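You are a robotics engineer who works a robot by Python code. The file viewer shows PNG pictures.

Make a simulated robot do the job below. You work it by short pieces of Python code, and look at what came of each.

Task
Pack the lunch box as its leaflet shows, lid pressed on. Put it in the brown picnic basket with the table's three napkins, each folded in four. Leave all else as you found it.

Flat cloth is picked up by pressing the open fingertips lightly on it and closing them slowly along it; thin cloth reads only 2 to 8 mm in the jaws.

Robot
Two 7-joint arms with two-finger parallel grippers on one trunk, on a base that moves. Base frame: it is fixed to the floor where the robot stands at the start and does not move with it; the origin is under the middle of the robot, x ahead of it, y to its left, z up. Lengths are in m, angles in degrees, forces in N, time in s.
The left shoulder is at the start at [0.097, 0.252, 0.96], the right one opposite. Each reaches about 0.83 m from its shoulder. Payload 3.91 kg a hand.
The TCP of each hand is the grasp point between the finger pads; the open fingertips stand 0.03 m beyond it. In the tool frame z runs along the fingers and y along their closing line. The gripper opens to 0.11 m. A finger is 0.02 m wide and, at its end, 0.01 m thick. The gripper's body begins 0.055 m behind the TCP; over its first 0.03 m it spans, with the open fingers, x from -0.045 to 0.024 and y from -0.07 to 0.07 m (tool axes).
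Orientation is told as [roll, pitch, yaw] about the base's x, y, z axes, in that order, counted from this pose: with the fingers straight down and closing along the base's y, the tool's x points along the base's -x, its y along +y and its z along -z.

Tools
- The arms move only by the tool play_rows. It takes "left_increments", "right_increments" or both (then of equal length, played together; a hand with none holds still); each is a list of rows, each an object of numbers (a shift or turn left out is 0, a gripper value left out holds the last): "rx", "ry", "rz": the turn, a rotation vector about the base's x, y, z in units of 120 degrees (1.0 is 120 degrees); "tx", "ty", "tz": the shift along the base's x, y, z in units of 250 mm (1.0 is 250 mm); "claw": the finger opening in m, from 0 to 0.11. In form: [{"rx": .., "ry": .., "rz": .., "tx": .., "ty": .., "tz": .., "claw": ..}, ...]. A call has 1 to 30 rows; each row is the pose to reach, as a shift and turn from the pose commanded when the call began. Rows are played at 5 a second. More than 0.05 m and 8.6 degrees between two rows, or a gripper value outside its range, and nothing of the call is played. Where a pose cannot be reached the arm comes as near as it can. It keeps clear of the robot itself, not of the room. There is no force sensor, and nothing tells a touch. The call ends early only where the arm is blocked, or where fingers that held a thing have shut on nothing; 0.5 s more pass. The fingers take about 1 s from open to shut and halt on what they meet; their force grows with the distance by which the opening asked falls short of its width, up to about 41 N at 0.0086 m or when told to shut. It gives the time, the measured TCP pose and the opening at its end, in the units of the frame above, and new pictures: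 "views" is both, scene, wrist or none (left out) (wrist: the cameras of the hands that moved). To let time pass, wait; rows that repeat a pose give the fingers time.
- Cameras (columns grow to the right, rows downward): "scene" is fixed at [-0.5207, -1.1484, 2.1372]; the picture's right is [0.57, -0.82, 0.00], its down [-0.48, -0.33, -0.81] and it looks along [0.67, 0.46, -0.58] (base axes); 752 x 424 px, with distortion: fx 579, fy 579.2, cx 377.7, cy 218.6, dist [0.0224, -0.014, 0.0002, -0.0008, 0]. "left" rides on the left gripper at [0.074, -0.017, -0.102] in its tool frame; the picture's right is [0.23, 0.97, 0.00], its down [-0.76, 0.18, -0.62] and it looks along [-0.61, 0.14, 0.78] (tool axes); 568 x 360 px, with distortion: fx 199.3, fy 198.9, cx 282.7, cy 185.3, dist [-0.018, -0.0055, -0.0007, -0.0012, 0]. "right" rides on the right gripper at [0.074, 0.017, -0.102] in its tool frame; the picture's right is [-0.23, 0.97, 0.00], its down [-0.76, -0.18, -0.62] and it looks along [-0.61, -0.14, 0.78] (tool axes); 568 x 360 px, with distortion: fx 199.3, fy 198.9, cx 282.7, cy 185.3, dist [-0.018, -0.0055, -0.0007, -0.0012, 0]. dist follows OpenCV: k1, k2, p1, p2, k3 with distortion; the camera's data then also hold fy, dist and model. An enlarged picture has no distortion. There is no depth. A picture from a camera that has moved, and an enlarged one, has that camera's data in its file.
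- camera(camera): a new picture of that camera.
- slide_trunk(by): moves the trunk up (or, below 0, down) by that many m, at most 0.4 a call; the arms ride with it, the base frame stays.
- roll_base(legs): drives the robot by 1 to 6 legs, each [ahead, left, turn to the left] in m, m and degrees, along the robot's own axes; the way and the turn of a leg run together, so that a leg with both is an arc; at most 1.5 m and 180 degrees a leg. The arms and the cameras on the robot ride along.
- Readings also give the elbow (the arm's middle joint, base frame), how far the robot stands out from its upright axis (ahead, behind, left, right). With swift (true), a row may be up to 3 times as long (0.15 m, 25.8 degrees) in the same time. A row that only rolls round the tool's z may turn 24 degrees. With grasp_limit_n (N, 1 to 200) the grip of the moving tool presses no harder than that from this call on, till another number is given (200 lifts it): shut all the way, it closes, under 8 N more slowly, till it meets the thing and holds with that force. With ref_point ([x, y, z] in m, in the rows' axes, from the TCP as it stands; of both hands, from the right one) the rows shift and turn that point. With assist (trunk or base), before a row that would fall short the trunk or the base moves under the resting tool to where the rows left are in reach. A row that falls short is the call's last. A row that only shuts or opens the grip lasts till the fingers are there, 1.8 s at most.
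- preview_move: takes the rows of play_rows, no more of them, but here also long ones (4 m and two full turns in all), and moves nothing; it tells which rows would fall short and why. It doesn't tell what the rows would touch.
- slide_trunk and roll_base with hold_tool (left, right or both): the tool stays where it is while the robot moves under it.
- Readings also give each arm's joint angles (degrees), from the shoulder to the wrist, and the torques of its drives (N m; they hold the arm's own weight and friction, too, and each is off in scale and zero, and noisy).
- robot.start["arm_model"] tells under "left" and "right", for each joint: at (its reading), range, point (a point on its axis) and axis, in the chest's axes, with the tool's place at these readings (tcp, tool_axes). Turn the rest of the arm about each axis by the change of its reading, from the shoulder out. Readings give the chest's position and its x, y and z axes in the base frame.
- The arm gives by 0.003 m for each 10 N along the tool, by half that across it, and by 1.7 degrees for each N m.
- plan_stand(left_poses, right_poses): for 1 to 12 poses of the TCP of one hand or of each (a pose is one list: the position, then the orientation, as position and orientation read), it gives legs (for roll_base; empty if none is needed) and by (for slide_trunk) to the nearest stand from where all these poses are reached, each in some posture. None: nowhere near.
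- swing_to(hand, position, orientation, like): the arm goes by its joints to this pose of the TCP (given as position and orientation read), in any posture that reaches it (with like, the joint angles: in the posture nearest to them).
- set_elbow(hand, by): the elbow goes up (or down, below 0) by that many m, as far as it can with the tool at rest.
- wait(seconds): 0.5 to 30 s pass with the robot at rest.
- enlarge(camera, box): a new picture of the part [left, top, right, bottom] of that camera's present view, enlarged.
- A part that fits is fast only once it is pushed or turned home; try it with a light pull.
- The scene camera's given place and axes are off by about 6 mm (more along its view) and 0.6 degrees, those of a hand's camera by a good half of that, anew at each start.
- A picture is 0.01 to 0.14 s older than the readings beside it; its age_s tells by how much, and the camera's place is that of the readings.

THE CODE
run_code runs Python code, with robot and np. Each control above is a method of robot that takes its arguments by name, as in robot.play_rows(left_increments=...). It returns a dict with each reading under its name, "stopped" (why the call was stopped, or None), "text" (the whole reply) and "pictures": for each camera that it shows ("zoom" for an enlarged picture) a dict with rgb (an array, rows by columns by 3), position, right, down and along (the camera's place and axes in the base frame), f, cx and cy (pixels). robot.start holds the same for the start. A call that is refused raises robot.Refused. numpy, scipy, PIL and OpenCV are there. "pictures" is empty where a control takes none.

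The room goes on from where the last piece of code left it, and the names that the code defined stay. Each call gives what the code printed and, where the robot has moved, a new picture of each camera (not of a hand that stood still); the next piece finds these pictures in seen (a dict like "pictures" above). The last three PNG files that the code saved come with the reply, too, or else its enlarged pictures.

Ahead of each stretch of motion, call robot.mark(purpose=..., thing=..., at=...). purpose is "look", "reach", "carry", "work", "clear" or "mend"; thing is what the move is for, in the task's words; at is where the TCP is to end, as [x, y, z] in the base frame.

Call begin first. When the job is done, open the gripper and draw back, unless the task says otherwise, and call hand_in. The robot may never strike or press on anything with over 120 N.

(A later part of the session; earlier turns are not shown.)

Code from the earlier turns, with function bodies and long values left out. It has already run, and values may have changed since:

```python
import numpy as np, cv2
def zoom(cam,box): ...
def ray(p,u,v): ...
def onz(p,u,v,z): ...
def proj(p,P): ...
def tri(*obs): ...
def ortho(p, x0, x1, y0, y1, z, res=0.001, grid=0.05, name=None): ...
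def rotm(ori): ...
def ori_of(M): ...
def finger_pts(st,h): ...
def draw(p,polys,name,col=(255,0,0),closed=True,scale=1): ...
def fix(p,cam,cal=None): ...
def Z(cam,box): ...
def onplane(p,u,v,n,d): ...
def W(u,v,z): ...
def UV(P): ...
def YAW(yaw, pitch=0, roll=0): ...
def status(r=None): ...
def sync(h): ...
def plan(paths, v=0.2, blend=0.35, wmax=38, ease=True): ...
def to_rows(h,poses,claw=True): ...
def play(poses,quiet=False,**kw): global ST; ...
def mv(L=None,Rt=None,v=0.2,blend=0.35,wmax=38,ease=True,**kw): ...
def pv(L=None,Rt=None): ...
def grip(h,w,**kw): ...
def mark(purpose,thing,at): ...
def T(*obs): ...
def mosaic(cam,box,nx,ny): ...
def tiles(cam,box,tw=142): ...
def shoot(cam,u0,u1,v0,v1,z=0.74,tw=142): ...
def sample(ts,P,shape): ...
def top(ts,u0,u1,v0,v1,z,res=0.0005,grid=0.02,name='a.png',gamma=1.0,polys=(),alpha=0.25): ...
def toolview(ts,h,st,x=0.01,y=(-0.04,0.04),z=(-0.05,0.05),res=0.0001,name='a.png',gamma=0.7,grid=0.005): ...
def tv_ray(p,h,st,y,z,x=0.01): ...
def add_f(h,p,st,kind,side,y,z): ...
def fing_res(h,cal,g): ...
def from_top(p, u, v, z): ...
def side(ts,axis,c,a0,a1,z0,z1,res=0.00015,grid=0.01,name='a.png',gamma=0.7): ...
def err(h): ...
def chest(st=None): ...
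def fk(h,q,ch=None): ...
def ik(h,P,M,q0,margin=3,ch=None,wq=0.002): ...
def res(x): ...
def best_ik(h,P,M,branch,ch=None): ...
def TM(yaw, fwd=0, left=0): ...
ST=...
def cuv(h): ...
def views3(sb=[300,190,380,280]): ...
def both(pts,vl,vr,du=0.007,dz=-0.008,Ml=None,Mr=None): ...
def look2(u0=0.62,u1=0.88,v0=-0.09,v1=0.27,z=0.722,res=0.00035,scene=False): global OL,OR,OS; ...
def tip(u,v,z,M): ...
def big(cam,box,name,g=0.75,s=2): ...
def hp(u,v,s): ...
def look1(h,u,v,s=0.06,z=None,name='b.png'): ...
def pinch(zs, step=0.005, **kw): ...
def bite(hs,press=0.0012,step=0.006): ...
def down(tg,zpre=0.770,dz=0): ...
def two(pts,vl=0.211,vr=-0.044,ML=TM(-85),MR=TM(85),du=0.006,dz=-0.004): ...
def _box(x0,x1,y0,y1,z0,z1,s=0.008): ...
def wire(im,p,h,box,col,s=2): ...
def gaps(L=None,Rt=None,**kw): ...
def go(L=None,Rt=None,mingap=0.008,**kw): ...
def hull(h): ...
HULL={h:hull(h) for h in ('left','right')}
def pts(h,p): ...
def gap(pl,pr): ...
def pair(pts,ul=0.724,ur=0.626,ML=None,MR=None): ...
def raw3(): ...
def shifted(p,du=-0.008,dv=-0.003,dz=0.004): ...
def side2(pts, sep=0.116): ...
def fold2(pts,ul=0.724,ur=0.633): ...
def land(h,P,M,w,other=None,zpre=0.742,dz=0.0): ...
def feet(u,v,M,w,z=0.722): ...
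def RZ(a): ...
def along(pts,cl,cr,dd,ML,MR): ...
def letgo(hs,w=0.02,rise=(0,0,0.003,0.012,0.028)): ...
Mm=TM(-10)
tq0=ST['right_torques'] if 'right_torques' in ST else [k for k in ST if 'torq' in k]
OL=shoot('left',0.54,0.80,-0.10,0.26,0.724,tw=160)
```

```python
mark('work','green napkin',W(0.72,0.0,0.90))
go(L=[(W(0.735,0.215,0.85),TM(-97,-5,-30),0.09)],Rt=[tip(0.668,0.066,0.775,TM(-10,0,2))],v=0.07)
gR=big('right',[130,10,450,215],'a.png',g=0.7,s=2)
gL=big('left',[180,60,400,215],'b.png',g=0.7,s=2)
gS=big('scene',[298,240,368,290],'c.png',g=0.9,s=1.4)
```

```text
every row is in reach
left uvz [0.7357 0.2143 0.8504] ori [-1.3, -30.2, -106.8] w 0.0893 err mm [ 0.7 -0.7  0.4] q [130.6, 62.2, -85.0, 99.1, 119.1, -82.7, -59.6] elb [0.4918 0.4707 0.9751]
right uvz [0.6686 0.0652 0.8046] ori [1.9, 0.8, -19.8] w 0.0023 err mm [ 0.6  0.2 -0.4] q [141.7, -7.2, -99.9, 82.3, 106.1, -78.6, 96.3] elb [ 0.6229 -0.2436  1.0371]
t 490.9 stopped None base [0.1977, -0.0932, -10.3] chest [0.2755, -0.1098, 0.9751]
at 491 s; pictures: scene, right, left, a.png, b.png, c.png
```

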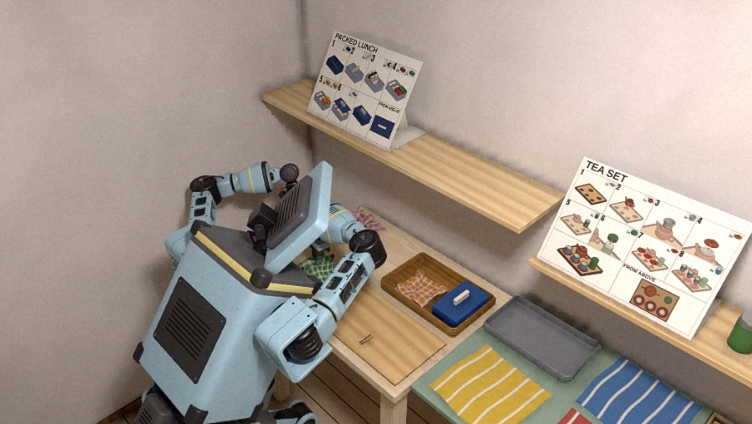

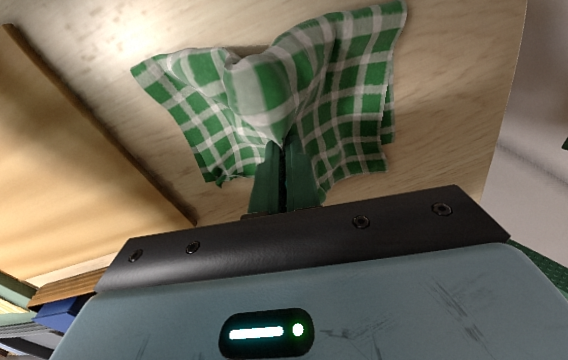

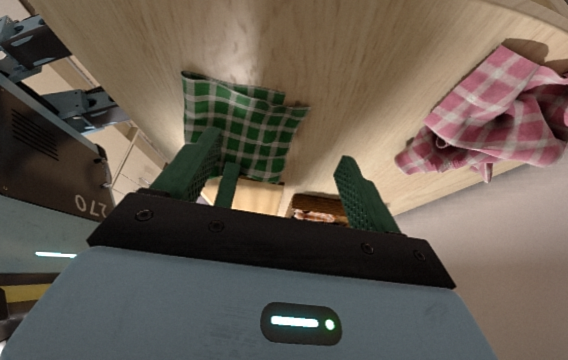

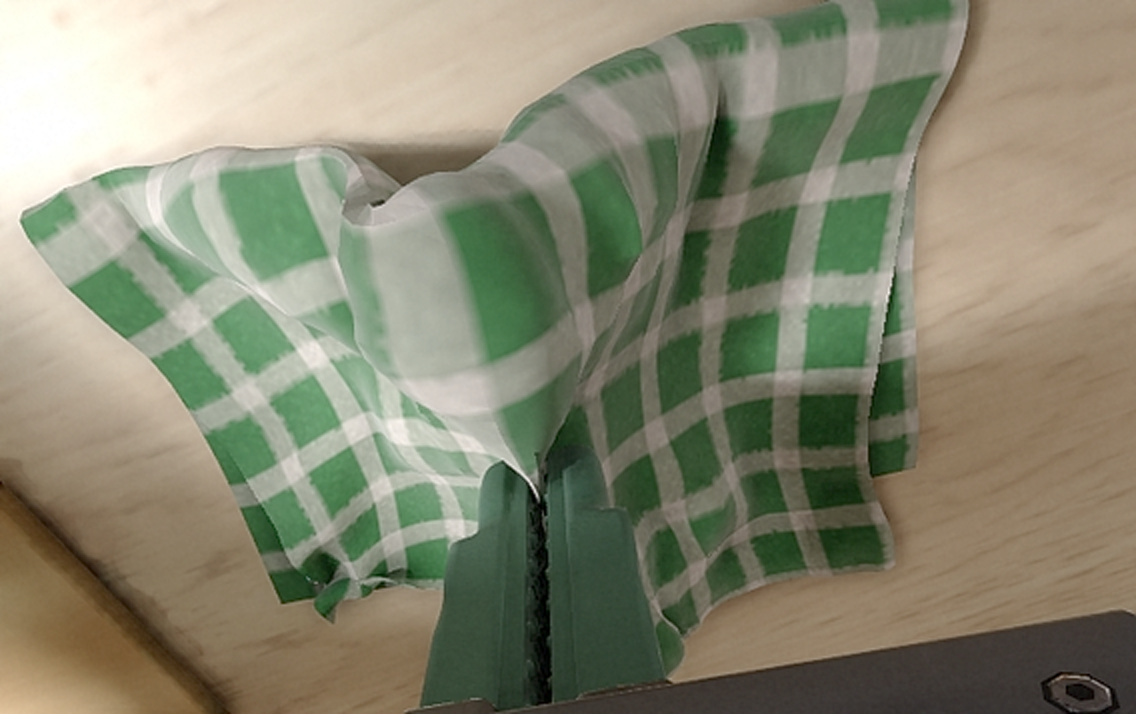

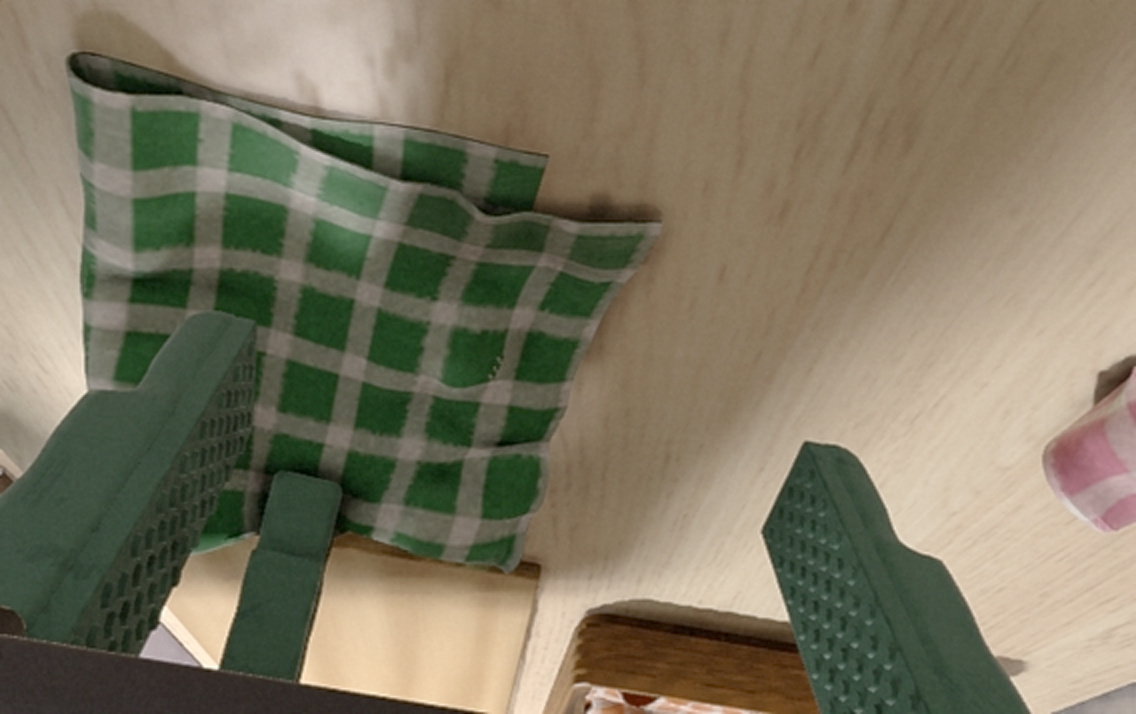

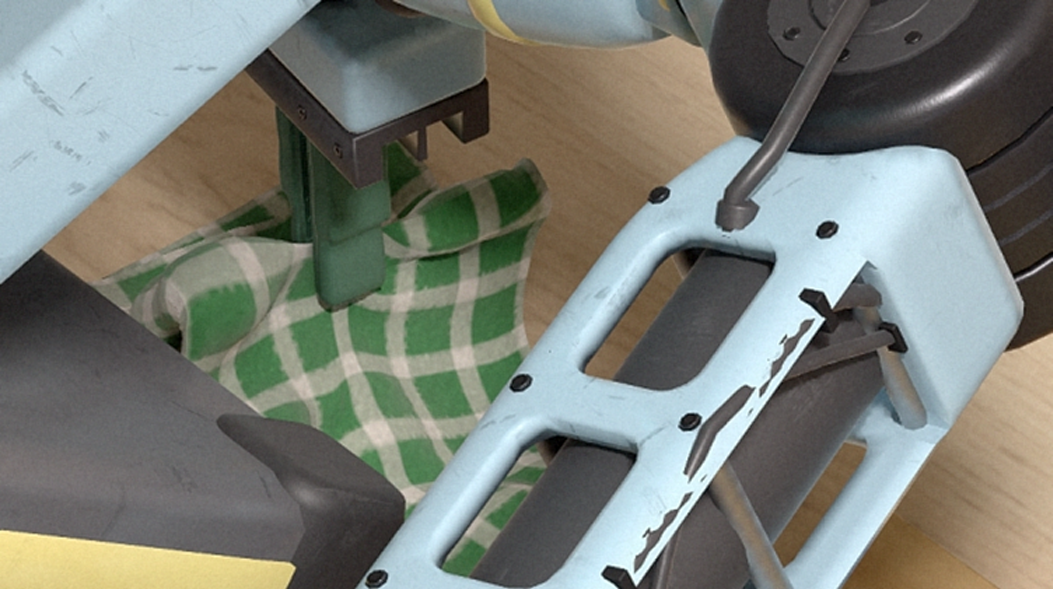

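```python
go(L=[(W(0.745,0.218,0.853),TM(-98,-8,-39)),(W(0.755,0.22,0.855),RZ(-10)@TM(-90,-2,-48))],Rt=[tip(0.672,0.064,0.84,TM(-9,1,3)),tip(0.70,0.035,0.885,TM(-5,2,5))],v=0.08)
gR=big('right',[190,20,390,190],'a.png',g=0.7,s=2)
gL=big('left',[190,85,360,220],'b.png',g=0.55,s=2)
gS=big('scene',[298,222,378,282],'c.png',g=0.9,s=1.4)
```

```text
every row is in reach
left uvz [0.7551 0.2199 0.855 ] ori [-2.4, -48.0, -109.0] w 0.0893 err mm [ 0.1 -0.1  0. ] q [123.3, 60.9, -80.6, 87.1, 134.1, -83.3, -74.3] elb [0.4974 0.4666 0.954 ]
right uvz [0.6991 0.0325 0.9147] ori [5.3, -1.2, -14.9] w 0.0023 err mm [ 0.1  0.1 -0.2] q [148.9, -0.3, -91.7, 80.4, 110.5, -86.3, 85.3] elb [ 0.6144 -0.2827  1.084 ]
t 493.2 stopped None base [0.1977, -0.0932, -10.3] chest [0.2752, -0.1095, 0.9762]
at 493 s; pictures: scene, right, left, a.png, b.png, c.png
```

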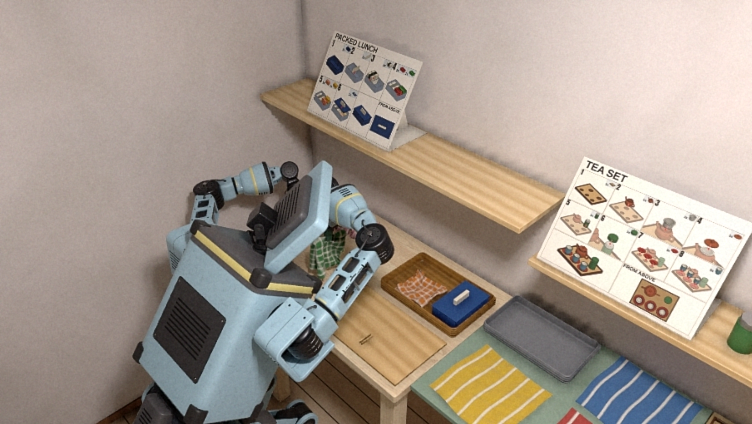

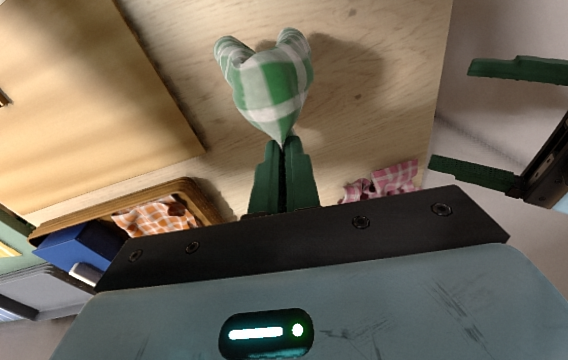

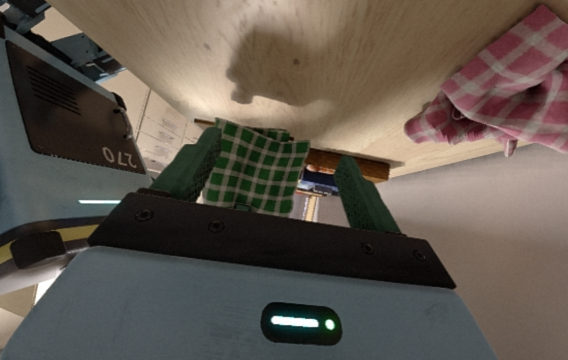

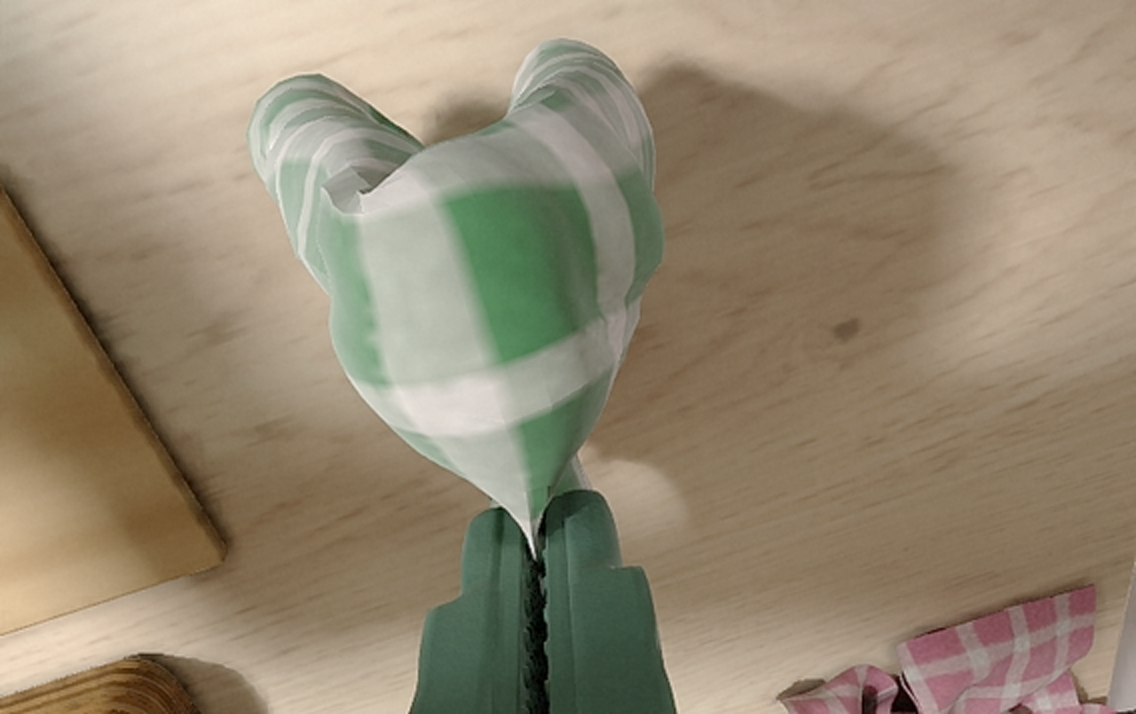

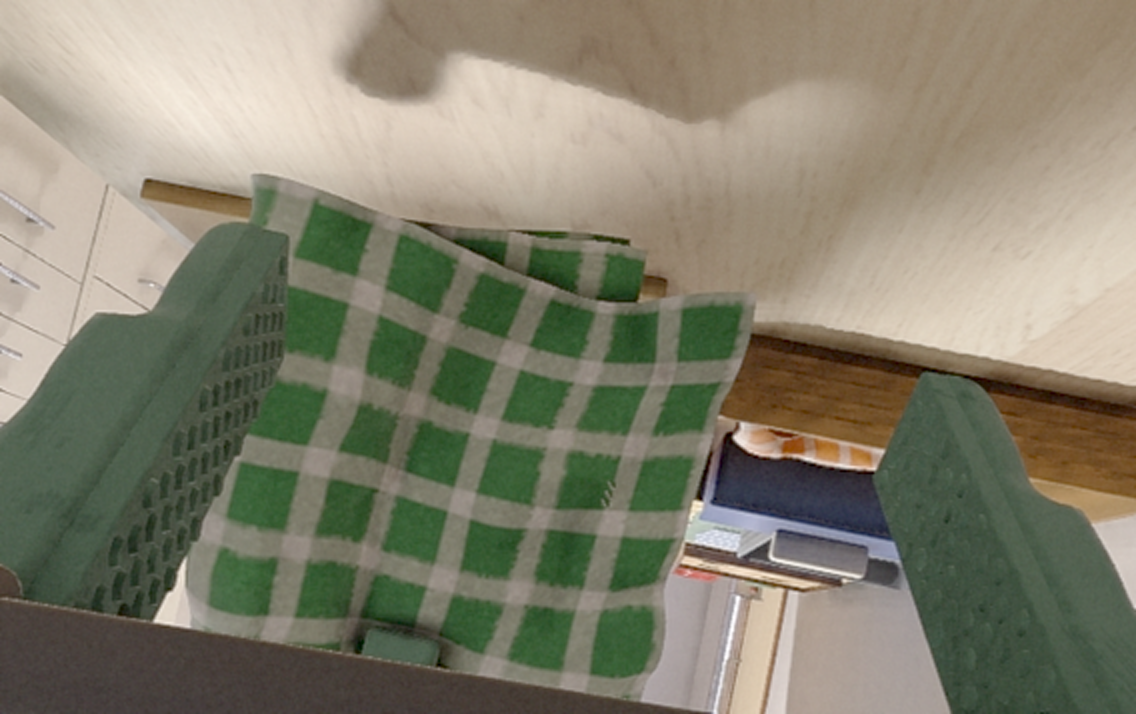

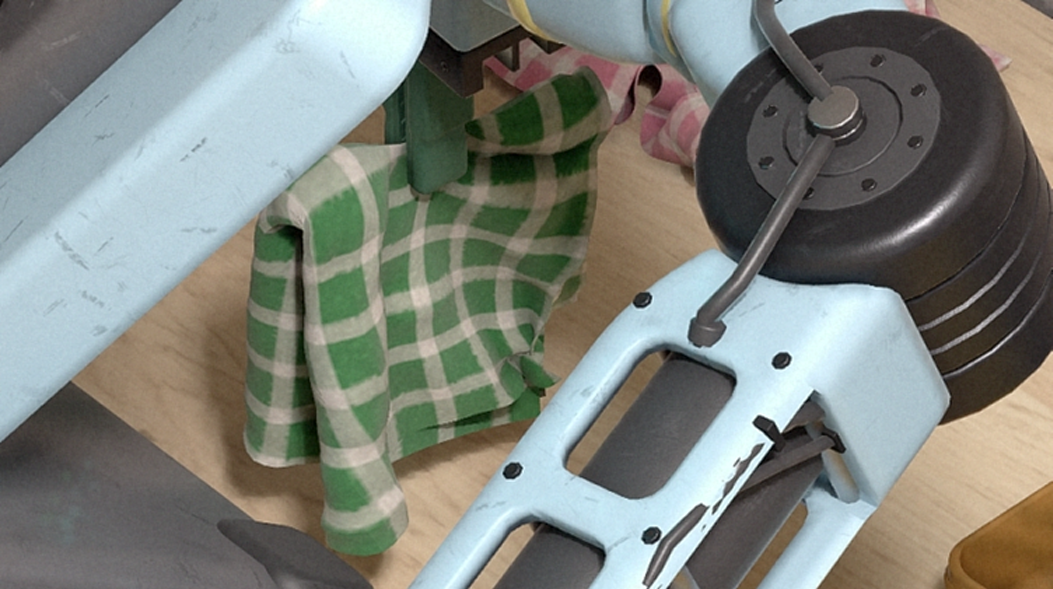

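```python
am=robot.start['arm_model']['right']
print({k:(v if k in('tcp','tool_axes') else None) for k,v in am.items()} if isinstance(am,dict) else type(am))
js=am['joints'] if isinstance(am,dict) and 'joints' in am else None
if js:
    for j in js[-3:]: print(j, np.linalg.norm(np.array(j['point'])-np.array(am['tcp'])))
gR=big('right',[100,170,240,260],'a.png',g=0.9,s=2)
gS=big('scene',[385,255,465,315],'c.png',g=0.9,s=1.5)
sS=big('scene',[255,70,575,250],'b.png',g=0.9,s=1.5)
```

```text
{'at': None, 'range': None, 'point': None, 'axis': None, 'slides': None, 'tcp': [0.1805, -0.4193, 0.0762], 'tool_axes': [[-0.7893, 0.0043, -0.614], [0.0071, 1.0, -0.0021], [0.614, -0.006, -0.7893]]}
at 493 s; pictures: a.png, c.png, b.png
```

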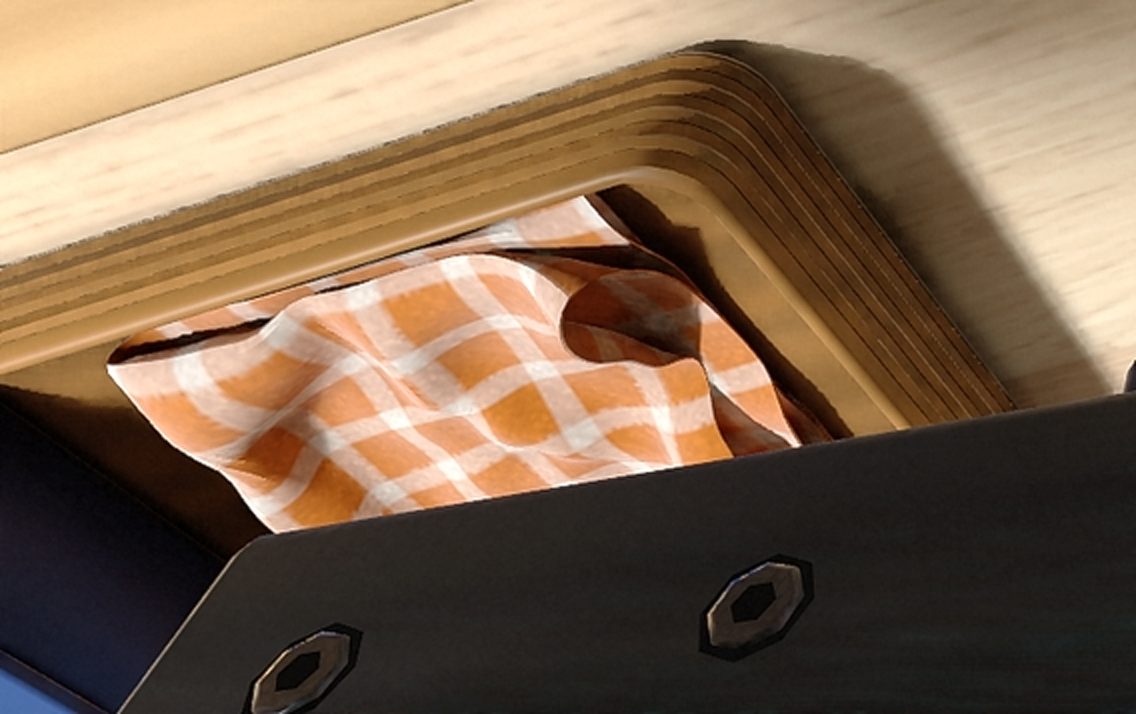

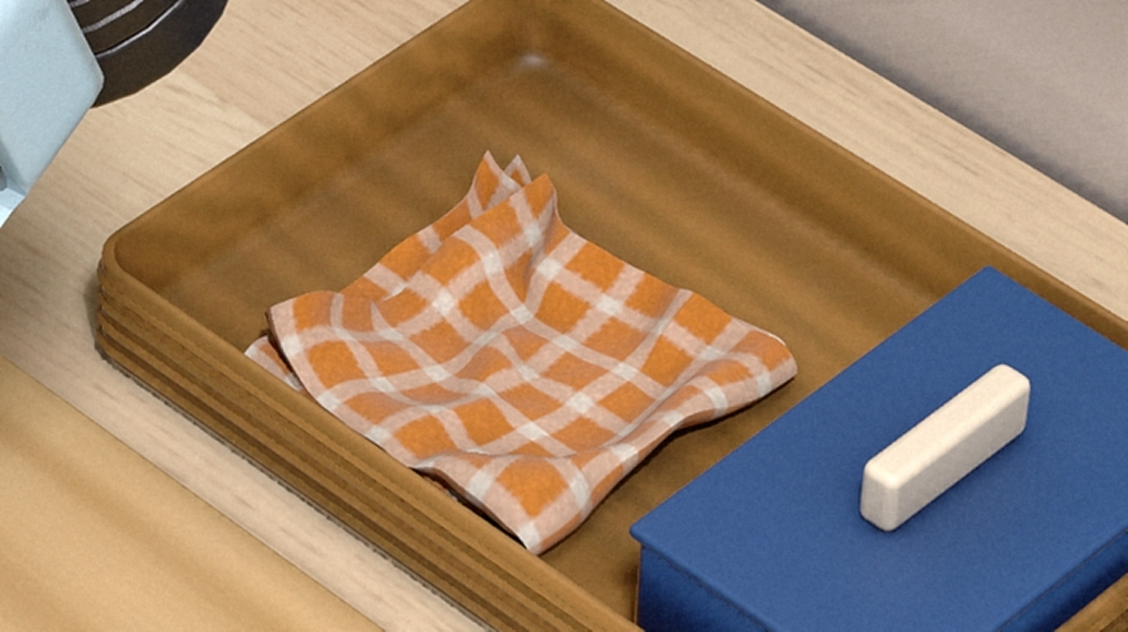

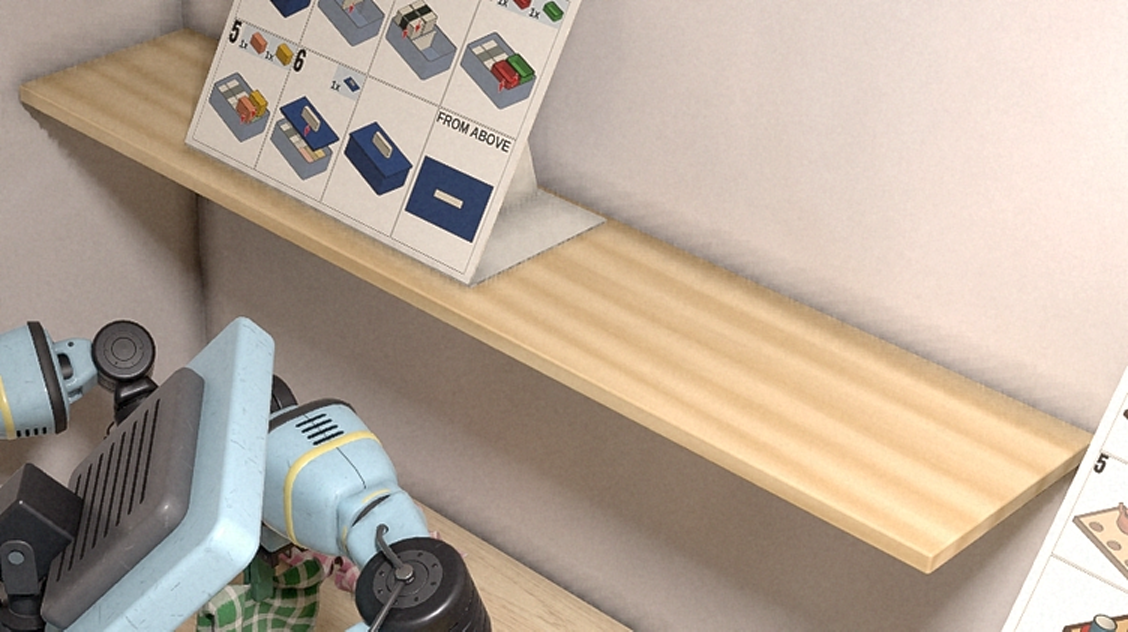

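```python
for pt in am['point'][-3:]: print(np.round(np.array(am['tool_axes'])@(np.array(pt)-np.array(am['tcp'])),3))
H=HULL['right']; print(H.min(0),H.max(0))
def shelfgap(ps):
    out=[]
    for p in ps:
        w=UV(p[0]+p[1][:,2]*WL); out.append((np.round(w,3).tolist(),round(float(np.hypot(max(0,0.87-w[0]),max(0,1.16-w[2]))),3)))
    return out
WL=float((np.array(am['tool_axes'])@(np.array(am['point'][-2])-np.array(am['tcp'])))[2])
print(shelfgap([tip(0.81,-0.06,0.889,TM(0,3,9)),tip(0.852,-0.123,0.874,TM(0,2,12)),tip(0.885,-0.11,0.868,TM(0,5,12)),tip(0.89,-0.17,0.84,TM(0,3,24))]))
```

```text
[ 0.194 -0.061 -0.238]
[ 0.    0.   -0.19]
[-0.     0.    -0.135]
[-0.055 -0.06  -0.225] [ 0.095  0.06  -0.055]
[([0.799, -0.094, 1.106], 0.09), ([0.844, -0.169, 1.089], 0.075), ([0.866, -0.156, 1.082], 0.078), ([0.879, -0.259, 1.041], 0.119)]
at 493 s; pictures: none, as the robot has not moved
```

```python
mark('carry','green napkin',W(0.897,-0.30,0.785))
go(Rt=[tip(0.83,-0.025,0.877,TM(-2,3,8)),tip(0.892,-0.10,0.862,TM(0,3,12)),tip(0.897,-0.165,0.835,TM(0,1,24)),tip(0.897,-0.228,0.802,TM(0,0,34))],v=[0.14,0.12,0.09,0.08])
gR=big('right',[190,10,460,230],'a.png',g=0.7,s=2)
gS=big('scene',[385,235,495,335],'c.png',g=0.9,s=1.5)
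gL=big('left',[270,130,400,212],'b.png',g=0.6,s=2)
```

```text
every row is in reach
left uvz [0.7552 0.2198 0.8547] ori [-2.4, -47.9, -109.0] w 0.0893 err mm [ 0.2 -0.2 -0.3] q [125.0, 61.0, -83.0, 87.1, 135.0, -82.6, -74.9] elb [0.4974 0.4675 0.959 ]
right uvz [ 0.8973 -0.2447  0.826 ] ori [34.1, 0.0, -9.9] w 0.0023 err mm [ 0.3  0.1 -0.9] q [126.4, 29.7, -82.8, 55.3, 116.3, -80.4, 23.6] elb [ 0.6071 -0.4535  0.9608]
t 497.7 stopped None base [0.1977, -0.0932, -10.3] chest [0.2753, -0.1096, 0.9761]
at 498 s; pictures: scene, right, a.png, c.png, b.png
```

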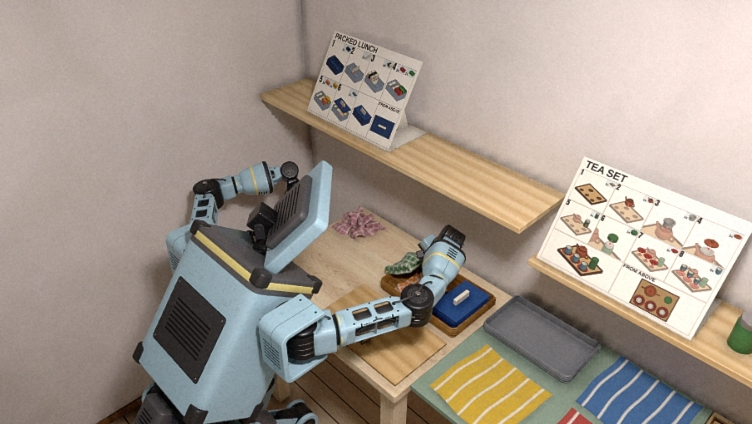

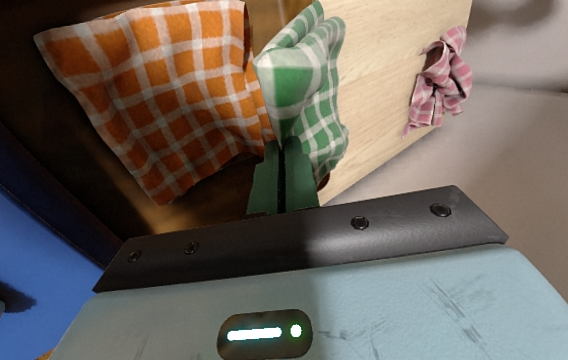

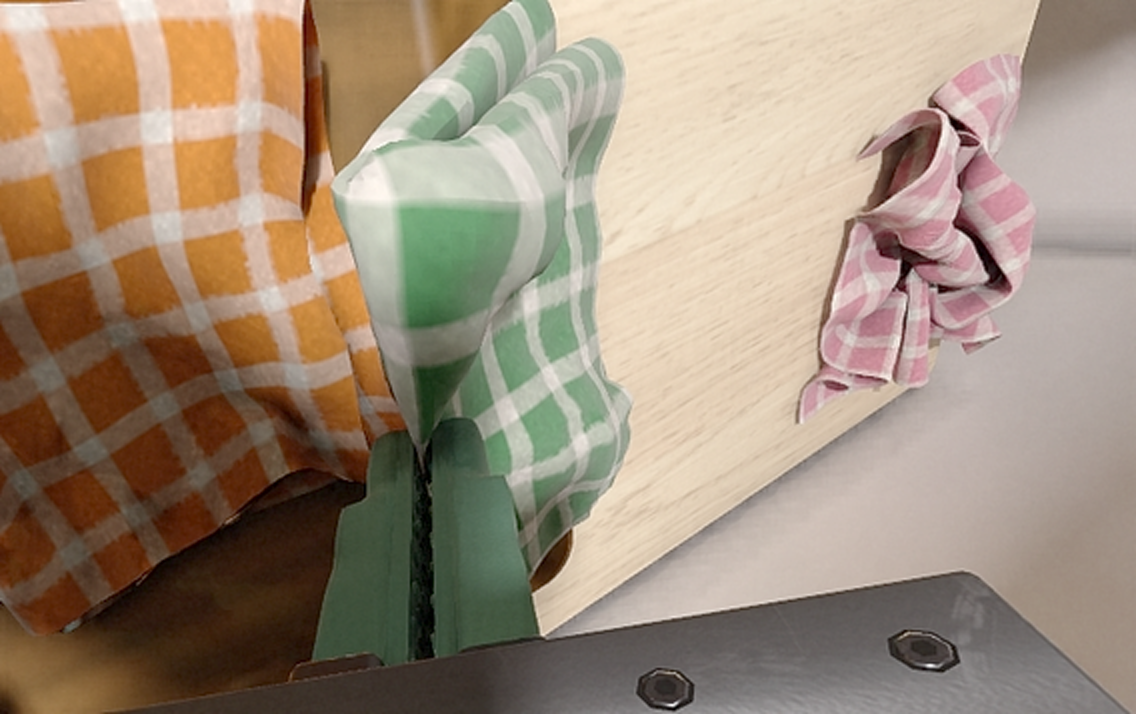

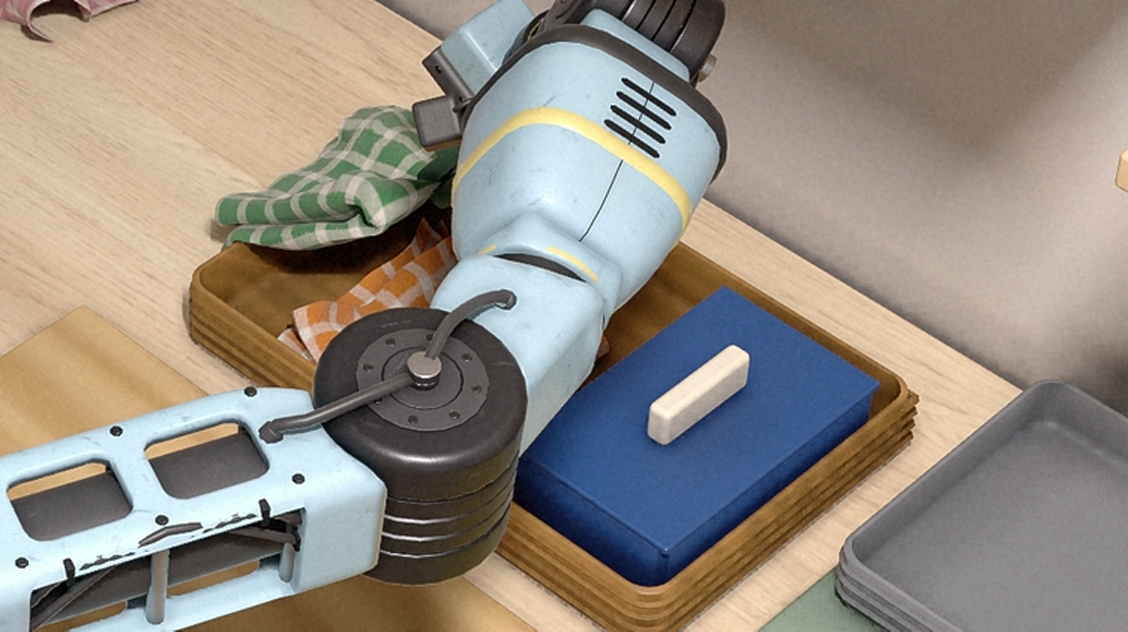

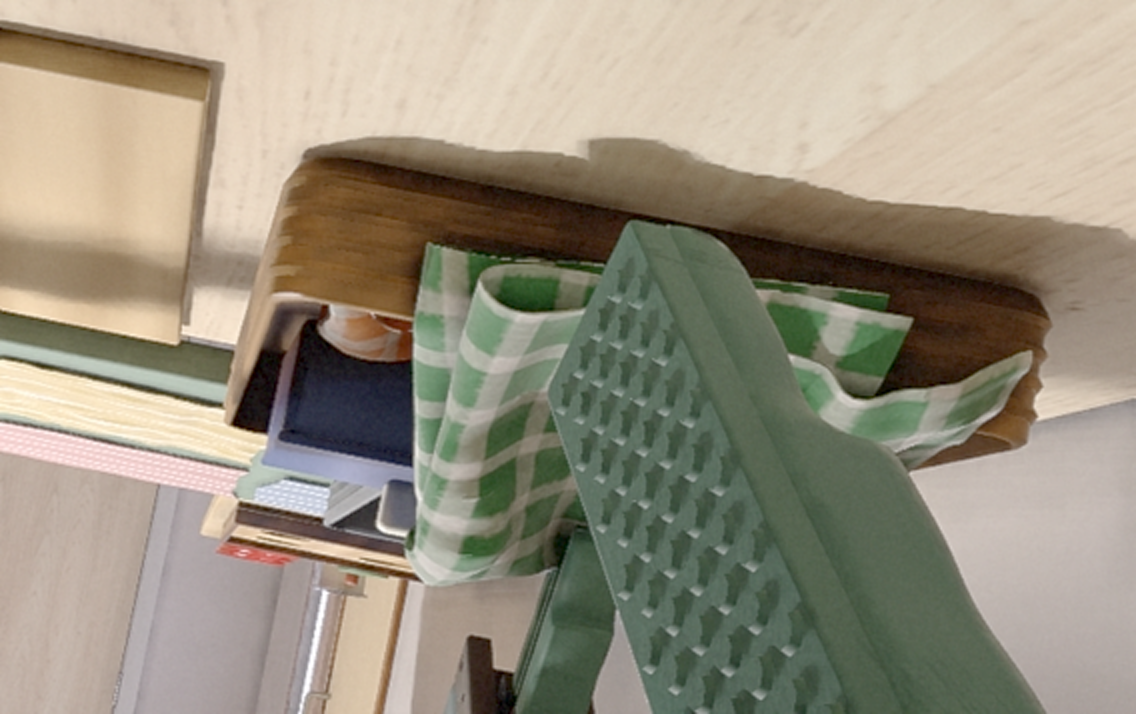

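```python
go(Rt=[tip(0.897,-0.272,0.777,TM(0,0,25)),tip(0.897,-0.297,0.756,TM(0,0,14))],v=0.06)
gR=big('right',[130,0,470,230],'a.png',g=0.7,s=2)
gS=big('scene',[385,235,495,335],'c.png',g=0.9,s=1.5)
gL=big('left',[270,130,400,212],'b.png',g=0.6,s=2)
```

```text
every row is in reach
left uvz [0.7552 0.2198 0.8548] ori [-2.4, -47.9, -109.0] w 0.0893 err mm [ 0.2 -0.2 -0.2] q [125.0, 61.0, -83.0, 87.1, 135.0, -82.6, -74.9] elb [0.4975 0.4674 0.9579]
right uvz [ 0.8969 -0.3043  0.7846] ori [14.1, 0.2, -9.8] w 0.0023 err mm [-0.1 -0.  -0.5] q [129.4, 29.8, -92.7, 55.4, 105.2, -83.6, 24.2] elb [ 0.607  -0.4545  0.9709]
t 500.1 stopped None base [0.1977, -0.0932, -10.3] chest [0.2754, -0.1096, 0.9758]
at 500 s; pictures: scene, right, a.png, c.png, b.png
```

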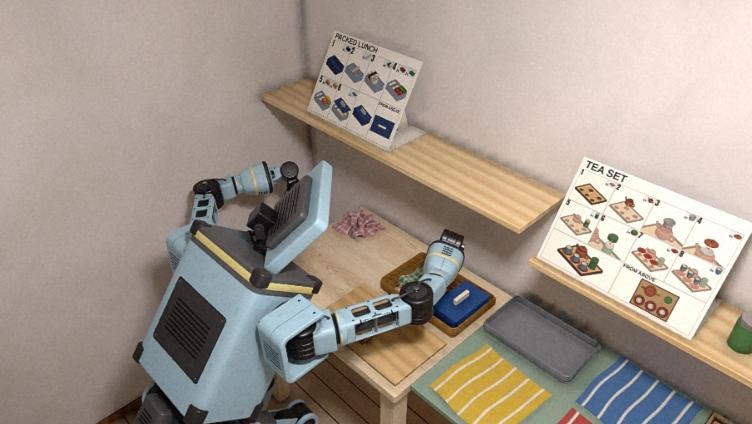

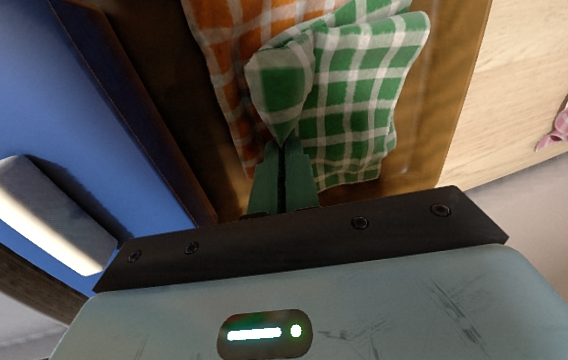

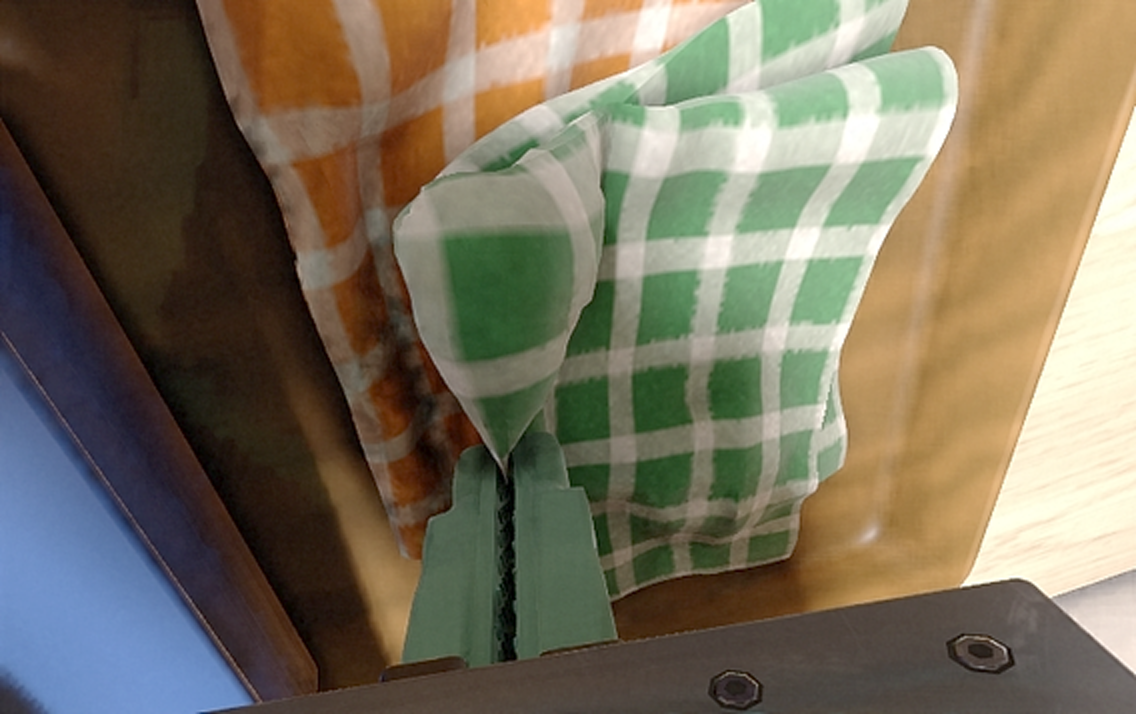

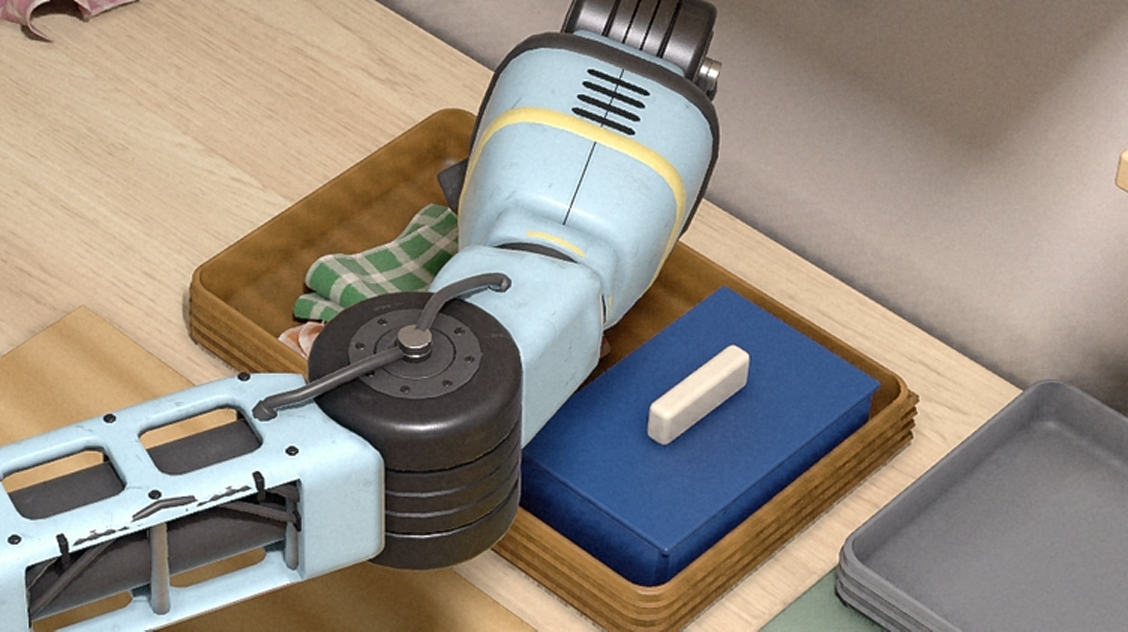

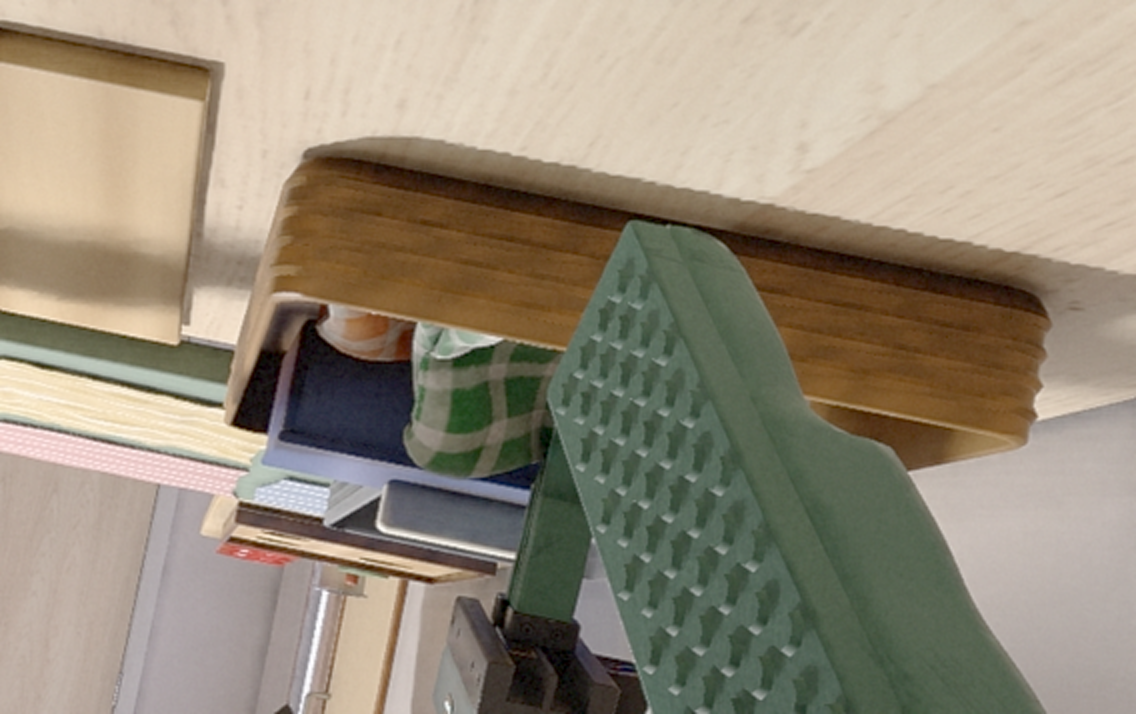

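```python
M=TM(0,0,12)
play({'right':[tip(0.897,-0.301,0.752,TM(0,0,13))+(0.0,),tip(0.897,-0.305,0.748,M)+(0.0,)]},quiet=True)
mark('clear','green napkin',W(0.89,-0.28,0.845))
play({'right':[tip(0.897,-0.3055,0.7475,M)+(0.018,),tip(0.897,-0.306,0.748,M)+(0.034,),tip(0.897,-0.307,0.750,M)+(0.034,),tip(0.897,-0.308,0.756,M)+(0.034,),tip(0.897,-0.308,0.769,M)+(0.034,),tip(0.895,-0.304,0.789,M)+(0.04,),tip(0.89,-0.292,0.807,M)+(0.06,),tip(0.885,-0.275,0.817,M)+(0.08,)]})
ts=shoot('right',0.76,1.0,-0.38,-0.13,0.736,tw=142)
top(ts,0.76,1.0,-0.38,-0.13,0.736,res=0.00033,grid=0.02,name='a.png',alpha=0.15,gamma=0.8)
gS=big('scene',[325,200,395,245],'c.png',g=0.9,s=1.5)
gL=big('left',[270,130,400,212],'b.png',g=0.6,s=2)
```

```text
left uvz [0.7552 0.22   0.8547] ori [-2.4, -47.9, -109.0] w 0.0893 err mm [ 0.2 -0.  -0.3] q [125.0, 61.0, -83.0, 87.1, 135.0, -82.6, -74.9] elb [0.4975 0.4674 0.9579]
right uvz [ 0.8847 -0.2808  0.846 ] ori [12.2, 0.2, -9.7] w 0.0803 err mm [-0.3  0.4 -0.3] q [135.7, 29.0, -92.8, 59.7, 106.1, -88.5, 30.3] elb [ 0.6062 -0.4495  1.005 ]
t 503.4 stopped None base [0.1977, -0.0932, -10.3] chest [0.2754, -0.1094, 0.9758]
at 503 s; pictures: scene, right, a.png, c.png, b.png
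```

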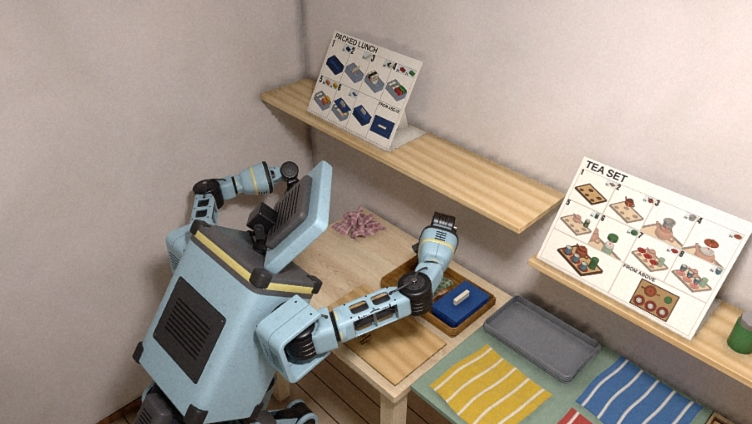

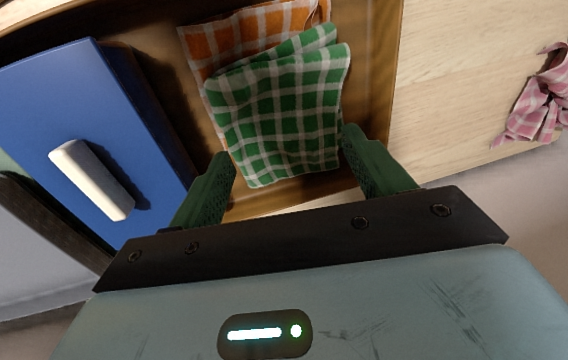

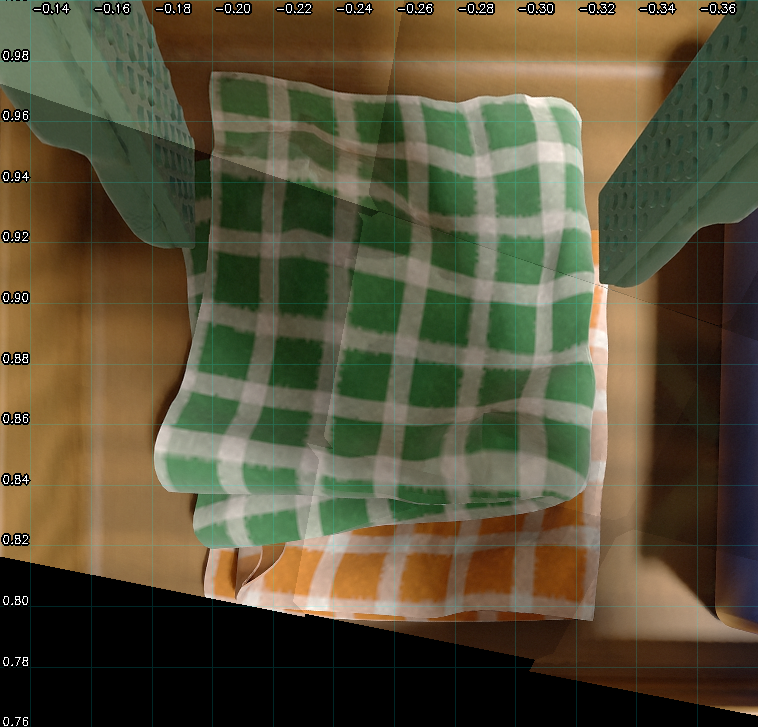

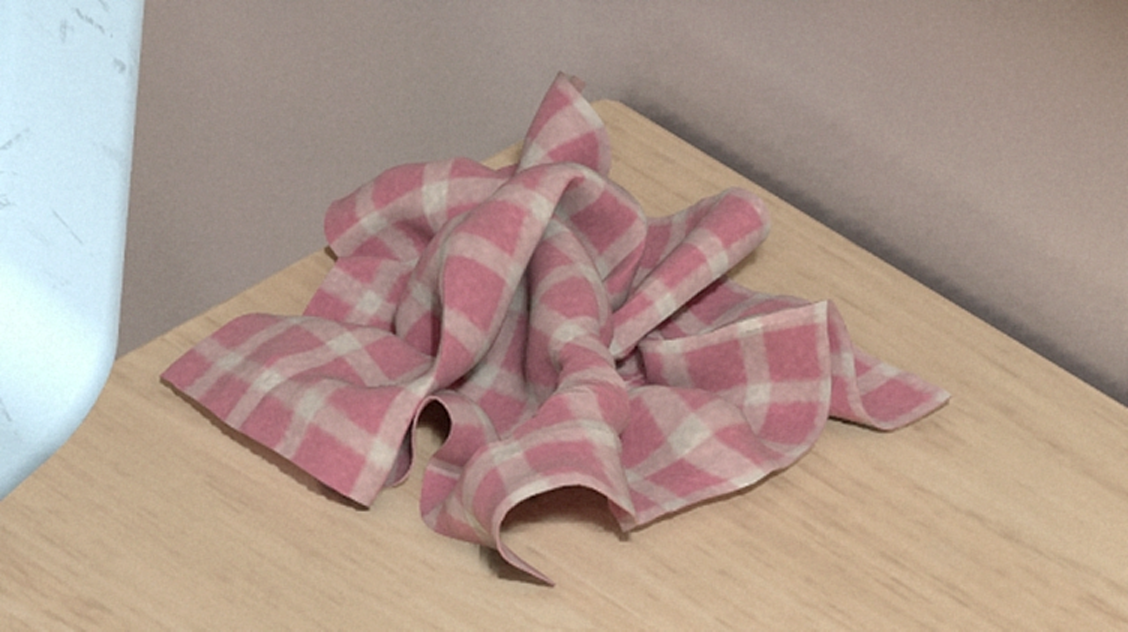

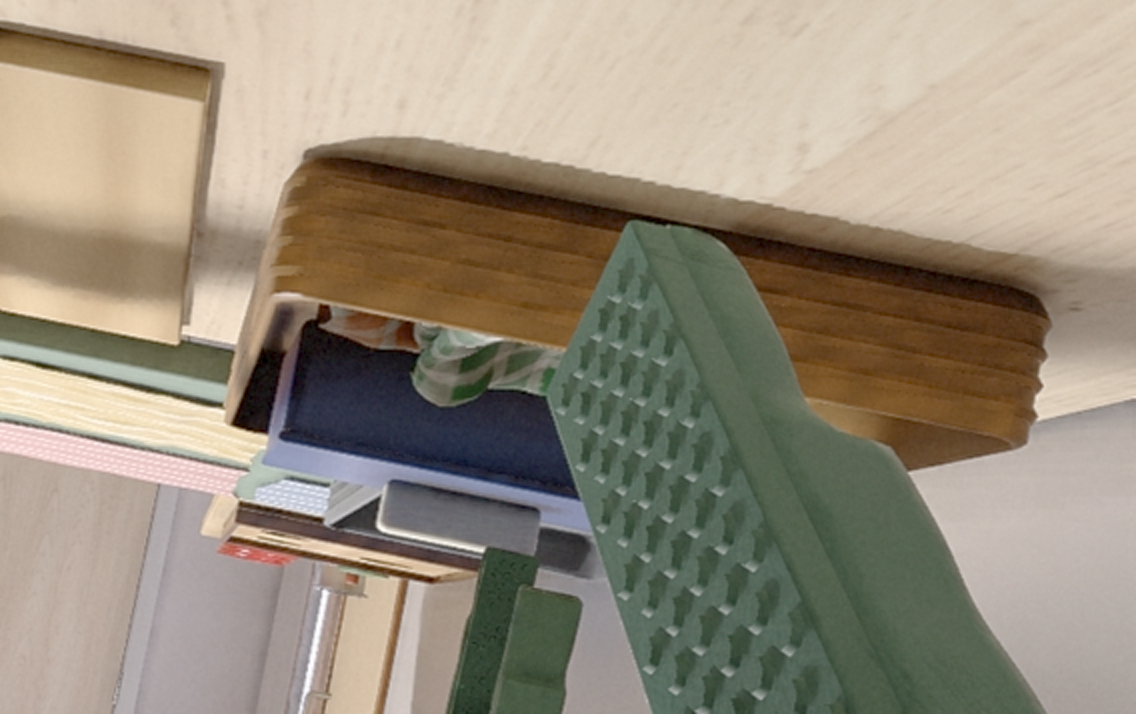

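```python
kS=gS
print(UV(onz(kS,*hp(553,584,1.5),0.727)),UV(onz(kS,*hp(160,377,1.5),0.727)))
mark('reach','pink napkin',W(0.895,0.242,0.752))
go(L=[(W(0.82,0.235,0.84),TM(-74,0,-23),0.06),tip(0.888,0.245,0.785,TM(-48,0,0))+(0.06,)],
   Rt=[(W(0.875,-0.15,0.845),TM(45,0,28),0.06),tip(0.882,0.03,0.775,TM(90,0,42))+(0.055,)],v=0.15)
look2(0.84,1.09,0.02,0.30,z=0.722,res=0.00033)
kR=big('right',[215,80,375,180],'c.png',g=0.7,s=2)
```

```text
[0.8969 0.0972 0.727 ] [0.8818 0.2471 0.727 ]
every row is in reach
left uvz [0.8884 0.2445 0.8154] ori [0.1, 0.0, -57.9] w 0.0612 err mm [ 0.4 -0.5  0.4] q [137.2, 33.8, -101.3, 59.9, 99.8, -88.8, -22.2] elb [0.5983 0.3502 1.0069]
right uvz [0.882  0.0103 0.7965] ori [-0.2, -41.8, 80.5] w 0.0563 err mm [ 0.   0.4 -0.8] q [119.3, 2.6, -75.5, 46.9, 106.7, -67.2, -53.8] elb [ 0.6359 -0.301   0.9231]
t 506.7 stopped None base [0.1977, -0.0932, -10.3] chest [0.2752, -0.1096, 0.9762]
cams [0.8271 0.2874 0.9188] [ 0.8692 -0.1085  0.8244]
at 507 s; pictures: scene, right, left, a.png, b.png, c.png
```

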